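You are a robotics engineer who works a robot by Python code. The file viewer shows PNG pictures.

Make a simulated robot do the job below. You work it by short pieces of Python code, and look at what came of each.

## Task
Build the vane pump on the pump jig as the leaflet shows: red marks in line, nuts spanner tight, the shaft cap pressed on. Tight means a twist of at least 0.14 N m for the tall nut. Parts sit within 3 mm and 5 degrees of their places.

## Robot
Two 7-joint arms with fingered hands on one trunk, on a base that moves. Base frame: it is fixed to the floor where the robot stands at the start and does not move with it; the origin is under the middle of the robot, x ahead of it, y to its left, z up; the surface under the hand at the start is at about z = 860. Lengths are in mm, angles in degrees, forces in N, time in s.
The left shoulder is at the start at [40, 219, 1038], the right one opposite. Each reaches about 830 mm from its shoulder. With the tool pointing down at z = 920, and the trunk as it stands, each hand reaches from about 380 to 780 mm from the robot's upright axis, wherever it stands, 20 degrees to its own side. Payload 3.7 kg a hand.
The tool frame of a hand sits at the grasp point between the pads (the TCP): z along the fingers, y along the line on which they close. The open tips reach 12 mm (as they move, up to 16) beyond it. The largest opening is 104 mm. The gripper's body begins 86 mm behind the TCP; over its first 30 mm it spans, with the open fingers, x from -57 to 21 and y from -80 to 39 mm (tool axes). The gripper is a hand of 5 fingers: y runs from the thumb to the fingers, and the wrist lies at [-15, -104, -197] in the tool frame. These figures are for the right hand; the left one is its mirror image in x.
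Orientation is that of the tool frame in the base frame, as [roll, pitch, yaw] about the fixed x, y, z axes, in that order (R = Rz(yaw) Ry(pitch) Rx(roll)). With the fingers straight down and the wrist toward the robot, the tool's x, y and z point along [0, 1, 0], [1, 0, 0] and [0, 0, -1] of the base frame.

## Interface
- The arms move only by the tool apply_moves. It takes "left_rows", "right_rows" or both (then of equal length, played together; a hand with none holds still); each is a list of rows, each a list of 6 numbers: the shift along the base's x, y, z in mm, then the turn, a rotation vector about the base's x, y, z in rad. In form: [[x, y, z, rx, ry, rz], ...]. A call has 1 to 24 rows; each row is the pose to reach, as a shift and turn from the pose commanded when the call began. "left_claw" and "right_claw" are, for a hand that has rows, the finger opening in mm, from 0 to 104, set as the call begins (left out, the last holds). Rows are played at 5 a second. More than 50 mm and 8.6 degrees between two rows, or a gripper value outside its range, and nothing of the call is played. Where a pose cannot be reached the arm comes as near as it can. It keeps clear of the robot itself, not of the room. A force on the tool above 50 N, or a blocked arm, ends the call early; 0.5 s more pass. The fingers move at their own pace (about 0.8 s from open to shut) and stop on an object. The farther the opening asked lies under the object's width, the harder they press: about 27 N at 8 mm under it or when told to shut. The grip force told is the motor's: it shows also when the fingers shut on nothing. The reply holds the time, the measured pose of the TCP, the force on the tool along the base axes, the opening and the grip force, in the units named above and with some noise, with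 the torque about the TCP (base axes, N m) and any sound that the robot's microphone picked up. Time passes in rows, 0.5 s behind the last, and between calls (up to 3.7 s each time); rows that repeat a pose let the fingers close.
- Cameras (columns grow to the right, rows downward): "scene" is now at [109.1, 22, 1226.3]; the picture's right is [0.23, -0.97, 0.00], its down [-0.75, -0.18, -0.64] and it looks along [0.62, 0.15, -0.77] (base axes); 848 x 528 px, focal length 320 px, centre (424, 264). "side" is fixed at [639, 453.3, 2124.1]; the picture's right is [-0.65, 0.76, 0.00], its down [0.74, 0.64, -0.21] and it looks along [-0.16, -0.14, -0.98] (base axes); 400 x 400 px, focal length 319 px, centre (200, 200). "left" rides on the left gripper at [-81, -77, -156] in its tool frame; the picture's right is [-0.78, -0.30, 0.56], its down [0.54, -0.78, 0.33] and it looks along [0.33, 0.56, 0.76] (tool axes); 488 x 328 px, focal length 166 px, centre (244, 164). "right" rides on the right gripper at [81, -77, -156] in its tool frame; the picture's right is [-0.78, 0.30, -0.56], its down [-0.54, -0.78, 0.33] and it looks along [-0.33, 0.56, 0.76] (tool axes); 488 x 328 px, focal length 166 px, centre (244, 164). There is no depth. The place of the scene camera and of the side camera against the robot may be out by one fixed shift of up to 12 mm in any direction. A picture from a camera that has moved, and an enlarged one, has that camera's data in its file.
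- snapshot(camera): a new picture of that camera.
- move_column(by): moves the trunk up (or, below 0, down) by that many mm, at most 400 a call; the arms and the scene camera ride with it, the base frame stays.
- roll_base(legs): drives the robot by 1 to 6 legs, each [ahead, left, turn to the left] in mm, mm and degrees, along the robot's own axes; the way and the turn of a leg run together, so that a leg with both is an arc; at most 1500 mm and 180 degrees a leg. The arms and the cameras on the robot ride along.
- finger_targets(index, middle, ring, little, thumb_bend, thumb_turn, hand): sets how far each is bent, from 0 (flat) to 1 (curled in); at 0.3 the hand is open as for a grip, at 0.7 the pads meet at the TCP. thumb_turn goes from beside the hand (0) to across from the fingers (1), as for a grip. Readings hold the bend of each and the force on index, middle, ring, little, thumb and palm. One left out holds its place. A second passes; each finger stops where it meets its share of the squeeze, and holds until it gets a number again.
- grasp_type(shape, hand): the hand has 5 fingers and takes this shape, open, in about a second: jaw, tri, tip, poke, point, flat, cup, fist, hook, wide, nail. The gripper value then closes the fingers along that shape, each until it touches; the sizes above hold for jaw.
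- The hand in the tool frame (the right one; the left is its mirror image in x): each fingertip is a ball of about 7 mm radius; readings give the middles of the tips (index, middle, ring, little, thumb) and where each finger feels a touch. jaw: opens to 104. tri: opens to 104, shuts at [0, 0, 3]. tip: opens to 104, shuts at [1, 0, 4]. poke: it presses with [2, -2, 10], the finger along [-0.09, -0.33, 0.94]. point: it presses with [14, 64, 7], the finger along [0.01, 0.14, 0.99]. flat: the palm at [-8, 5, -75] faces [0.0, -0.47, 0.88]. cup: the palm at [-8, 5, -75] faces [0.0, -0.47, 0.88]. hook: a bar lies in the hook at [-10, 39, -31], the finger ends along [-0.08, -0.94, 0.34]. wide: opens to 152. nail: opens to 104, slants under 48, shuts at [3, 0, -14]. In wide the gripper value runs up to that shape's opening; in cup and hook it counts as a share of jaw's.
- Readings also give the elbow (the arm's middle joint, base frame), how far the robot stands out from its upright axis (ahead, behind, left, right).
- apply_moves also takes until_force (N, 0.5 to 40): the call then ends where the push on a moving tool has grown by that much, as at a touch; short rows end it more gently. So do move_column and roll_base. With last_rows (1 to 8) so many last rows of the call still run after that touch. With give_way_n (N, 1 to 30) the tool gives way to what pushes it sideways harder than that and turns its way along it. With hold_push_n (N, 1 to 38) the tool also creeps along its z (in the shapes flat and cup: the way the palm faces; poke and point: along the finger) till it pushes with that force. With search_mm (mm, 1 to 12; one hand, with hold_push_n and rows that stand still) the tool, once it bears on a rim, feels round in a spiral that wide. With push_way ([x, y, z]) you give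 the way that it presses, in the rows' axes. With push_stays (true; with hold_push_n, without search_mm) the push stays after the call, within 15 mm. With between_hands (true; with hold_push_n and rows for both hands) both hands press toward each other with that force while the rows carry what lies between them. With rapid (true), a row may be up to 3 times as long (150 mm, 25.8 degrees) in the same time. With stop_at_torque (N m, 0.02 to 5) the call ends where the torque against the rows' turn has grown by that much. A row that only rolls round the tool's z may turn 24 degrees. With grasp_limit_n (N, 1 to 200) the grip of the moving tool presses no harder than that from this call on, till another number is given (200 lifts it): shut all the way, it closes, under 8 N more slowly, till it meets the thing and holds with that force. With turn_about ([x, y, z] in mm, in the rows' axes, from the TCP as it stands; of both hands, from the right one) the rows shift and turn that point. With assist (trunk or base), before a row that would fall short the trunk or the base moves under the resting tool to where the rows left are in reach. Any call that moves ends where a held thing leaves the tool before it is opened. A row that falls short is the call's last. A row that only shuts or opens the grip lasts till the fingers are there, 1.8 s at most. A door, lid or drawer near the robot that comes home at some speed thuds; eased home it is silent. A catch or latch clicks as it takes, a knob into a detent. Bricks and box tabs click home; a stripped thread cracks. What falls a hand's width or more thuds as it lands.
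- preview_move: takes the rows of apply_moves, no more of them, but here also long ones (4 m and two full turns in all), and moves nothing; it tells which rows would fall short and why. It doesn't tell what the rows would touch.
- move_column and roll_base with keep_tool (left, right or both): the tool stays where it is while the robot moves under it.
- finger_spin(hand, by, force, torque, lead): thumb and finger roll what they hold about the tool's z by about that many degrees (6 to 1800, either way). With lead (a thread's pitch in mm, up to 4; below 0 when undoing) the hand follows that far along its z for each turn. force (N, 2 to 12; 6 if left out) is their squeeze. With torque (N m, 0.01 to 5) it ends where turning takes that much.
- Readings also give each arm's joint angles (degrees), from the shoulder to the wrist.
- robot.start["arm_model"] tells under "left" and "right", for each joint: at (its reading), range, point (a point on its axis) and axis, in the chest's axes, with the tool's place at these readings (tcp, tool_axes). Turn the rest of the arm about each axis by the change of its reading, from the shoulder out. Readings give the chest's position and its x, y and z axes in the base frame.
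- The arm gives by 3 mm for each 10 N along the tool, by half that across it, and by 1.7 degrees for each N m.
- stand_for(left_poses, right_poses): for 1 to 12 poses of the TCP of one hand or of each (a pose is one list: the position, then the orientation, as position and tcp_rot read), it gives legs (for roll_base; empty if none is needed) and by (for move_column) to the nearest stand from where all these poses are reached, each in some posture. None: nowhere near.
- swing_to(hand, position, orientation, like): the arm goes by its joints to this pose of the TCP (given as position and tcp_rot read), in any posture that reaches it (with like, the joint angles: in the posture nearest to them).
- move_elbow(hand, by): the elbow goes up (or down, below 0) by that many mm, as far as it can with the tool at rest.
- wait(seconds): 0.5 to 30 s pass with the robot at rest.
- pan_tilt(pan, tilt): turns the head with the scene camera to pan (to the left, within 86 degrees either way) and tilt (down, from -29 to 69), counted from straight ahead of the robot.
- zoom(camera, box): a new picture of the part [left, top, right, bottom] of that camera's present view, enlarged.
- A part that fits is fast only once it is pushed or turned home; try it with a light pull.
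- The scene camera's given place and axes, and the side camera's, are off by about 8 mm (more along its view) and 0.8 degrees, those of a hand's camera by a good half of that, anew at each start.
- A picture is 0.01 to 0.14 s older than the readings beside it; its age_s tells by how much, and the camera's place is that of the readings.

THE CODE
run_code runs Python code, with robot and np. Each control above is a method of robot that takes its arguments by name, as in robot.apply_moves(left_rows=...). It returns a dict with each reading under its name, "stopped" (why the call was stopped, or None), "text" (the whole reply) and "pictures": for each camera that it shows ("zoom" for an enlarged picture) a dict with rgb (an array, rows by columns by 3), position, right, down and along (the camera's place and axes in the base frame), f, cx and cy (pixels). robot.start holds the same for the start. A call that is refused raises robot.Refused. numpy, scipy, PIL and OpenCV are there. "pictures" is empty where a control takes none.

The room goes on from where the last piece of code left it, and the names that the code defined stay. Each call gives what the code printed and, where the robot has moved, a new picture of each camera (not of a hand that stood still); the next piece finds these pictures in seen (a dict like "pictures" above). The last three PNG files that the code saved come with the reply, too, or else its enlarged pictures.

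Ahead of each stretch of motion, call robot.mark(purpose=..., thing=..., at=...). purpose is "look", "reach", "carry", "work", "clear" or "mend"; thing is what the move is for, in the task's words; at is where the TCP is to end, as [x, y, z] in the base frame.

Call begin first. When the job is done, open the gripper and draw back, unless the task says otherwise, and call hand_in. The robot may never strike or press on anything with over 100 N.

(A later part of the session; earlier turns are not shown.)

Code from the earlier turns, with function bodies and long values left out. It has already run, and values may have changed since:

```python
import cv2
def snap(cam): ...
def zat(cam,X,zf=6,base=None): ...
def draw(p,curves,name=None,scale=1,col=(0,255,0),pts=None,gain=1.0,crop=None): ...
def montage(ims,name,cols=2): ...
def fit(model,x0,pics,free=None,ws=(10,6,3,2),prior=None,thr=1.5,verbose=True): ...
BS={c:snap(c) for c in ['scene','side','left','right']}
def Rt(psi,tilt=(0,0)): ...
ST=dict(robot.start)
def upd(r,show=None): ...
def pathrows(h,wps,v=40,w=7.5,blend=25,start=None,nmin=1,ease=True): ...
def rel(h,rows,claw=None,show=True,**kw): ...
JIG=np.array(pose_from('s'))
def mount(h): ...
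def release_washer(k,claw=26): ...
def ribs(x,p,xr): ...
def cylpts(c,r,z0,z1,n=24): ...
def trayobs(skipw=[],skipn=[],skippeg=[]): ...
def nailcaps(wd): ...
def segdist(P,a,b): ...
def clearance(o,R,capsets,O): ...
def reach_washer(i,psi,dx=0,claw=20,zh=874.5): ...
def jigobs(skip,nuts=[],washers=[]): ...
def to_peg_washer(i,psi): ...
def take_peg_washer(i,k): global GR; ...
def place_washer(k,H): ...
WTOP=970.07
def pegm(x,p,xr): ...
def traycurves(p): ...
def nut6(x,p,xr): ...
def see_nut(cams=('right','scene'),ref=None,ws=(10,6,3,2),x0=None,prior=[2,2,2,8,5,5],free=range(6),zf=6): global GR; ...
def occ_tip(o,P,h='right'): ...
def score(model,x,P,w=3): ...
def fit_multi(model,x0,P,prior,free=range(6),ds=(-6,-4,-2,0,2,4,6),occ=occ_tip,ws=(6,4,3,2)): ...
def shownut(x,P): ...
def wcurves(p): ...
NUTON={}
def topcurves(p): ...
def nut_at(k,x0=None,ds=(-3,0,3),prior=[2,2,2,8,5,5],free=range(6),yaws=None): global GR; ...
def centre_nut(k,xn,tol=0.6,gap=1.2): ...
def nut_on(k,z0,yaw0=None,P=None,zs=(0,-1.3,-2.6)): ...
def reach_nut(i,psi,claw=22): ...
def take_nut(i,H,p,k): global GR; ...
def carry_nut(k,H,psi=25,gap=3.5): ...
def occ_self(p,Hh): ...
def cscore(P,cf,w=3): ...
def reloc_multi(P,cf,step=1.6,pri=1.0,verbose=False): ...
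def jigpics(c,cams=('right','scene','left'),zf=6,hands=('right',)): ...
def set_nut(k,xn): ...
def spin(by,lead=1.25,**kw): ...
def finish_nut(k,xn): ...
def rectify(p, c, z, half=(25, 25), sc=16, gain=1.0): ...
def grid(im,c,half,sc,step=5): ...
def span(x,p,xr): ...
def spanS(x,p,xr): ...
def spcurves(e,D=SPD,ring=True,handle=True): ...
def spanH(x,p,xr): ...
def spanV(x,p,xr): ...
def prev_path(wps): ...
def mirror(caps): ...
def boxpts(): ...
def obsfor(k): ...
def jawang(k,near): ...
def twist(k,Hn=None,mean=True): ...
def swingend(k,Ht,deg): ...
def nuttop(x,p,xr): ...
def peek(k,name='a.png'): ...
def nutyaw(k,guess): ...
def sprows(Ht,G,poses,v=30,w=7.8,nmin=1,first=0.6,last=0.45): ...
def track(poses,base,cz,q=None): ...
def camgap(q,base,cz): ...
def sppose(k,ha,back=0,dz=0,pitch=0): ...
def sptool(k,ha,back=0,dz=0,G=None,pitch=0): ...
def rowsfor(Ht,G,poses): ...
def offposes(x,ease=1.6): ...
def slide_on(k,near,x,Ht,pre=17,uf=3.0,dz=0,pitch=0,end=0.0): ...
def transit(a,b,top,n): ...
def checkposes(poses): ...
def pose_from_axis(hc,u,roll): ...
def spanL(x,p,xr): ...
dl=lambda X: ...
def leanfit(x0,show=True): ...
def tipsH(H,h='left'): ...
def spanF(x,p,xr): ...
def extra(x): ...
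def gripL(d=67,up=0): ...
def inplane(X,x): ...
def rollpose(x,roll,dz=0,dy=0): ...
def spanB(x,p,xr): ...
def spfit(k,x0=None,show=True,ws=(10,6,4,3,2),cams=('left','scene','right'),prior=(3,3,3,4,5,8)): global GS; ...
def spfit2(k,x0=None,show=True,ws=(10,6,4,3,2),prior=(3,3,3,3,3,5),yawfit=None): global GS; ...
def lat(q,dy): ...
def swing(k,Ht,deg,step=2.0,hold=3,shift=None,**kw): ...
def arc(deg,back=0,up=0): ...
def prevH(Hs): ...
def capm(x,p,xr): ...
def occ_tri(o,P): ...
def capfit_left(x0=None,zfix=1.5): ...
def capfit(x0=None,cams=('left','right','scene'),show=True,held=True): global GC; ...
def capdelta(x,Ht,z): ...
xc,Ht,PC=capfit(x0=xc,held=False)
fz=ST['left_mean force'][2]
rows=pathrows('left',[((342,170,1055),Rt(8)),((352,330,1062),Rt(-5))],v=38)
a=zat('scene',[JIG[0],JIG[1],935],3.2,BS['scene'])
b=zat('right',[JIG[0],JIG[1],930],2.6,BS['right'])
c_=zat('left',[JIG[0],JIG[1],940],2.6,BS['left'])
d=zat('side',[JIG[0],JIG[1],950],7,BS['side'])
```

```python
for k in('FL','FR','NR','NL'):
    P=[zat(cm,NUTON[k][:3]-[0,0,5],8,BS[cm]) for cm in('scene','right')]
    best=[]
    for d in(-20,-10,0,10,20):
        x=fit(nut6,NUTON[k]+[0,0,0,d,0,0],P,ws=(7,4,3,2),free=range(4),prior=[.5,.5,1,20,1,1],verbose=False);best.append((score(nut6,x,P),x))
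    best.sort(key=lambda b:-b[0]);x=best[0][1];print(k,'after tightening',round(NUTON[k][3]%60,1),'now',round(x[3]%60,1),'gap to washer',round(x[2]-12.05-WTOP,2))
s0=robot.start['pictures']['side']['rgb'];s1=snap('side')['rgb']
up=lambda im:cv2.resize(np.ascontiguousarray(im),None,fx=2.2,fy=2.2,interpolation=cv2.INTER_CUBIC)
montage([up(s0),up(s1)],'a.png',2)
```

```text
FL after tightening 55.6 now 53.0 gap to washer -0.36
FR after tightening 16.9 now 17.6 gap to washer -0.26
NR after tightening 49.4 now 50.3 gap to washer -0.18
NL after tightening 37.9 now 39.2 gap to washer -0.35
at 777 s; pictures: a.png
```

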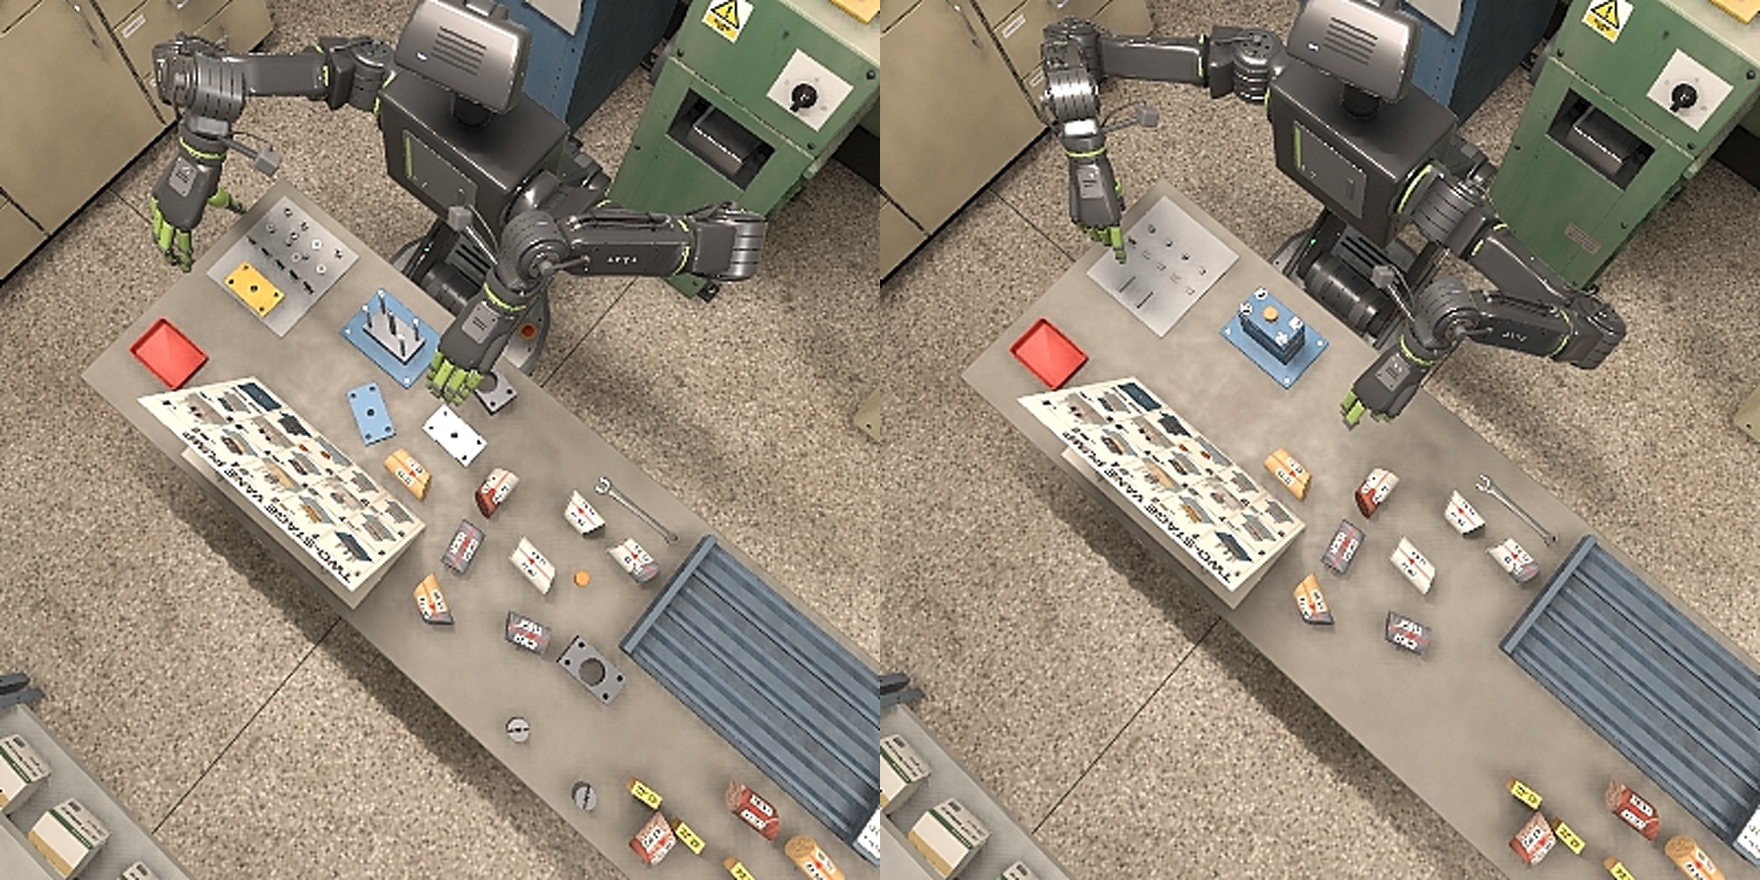

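Request:
hand_in()

```text
Handed in.
```

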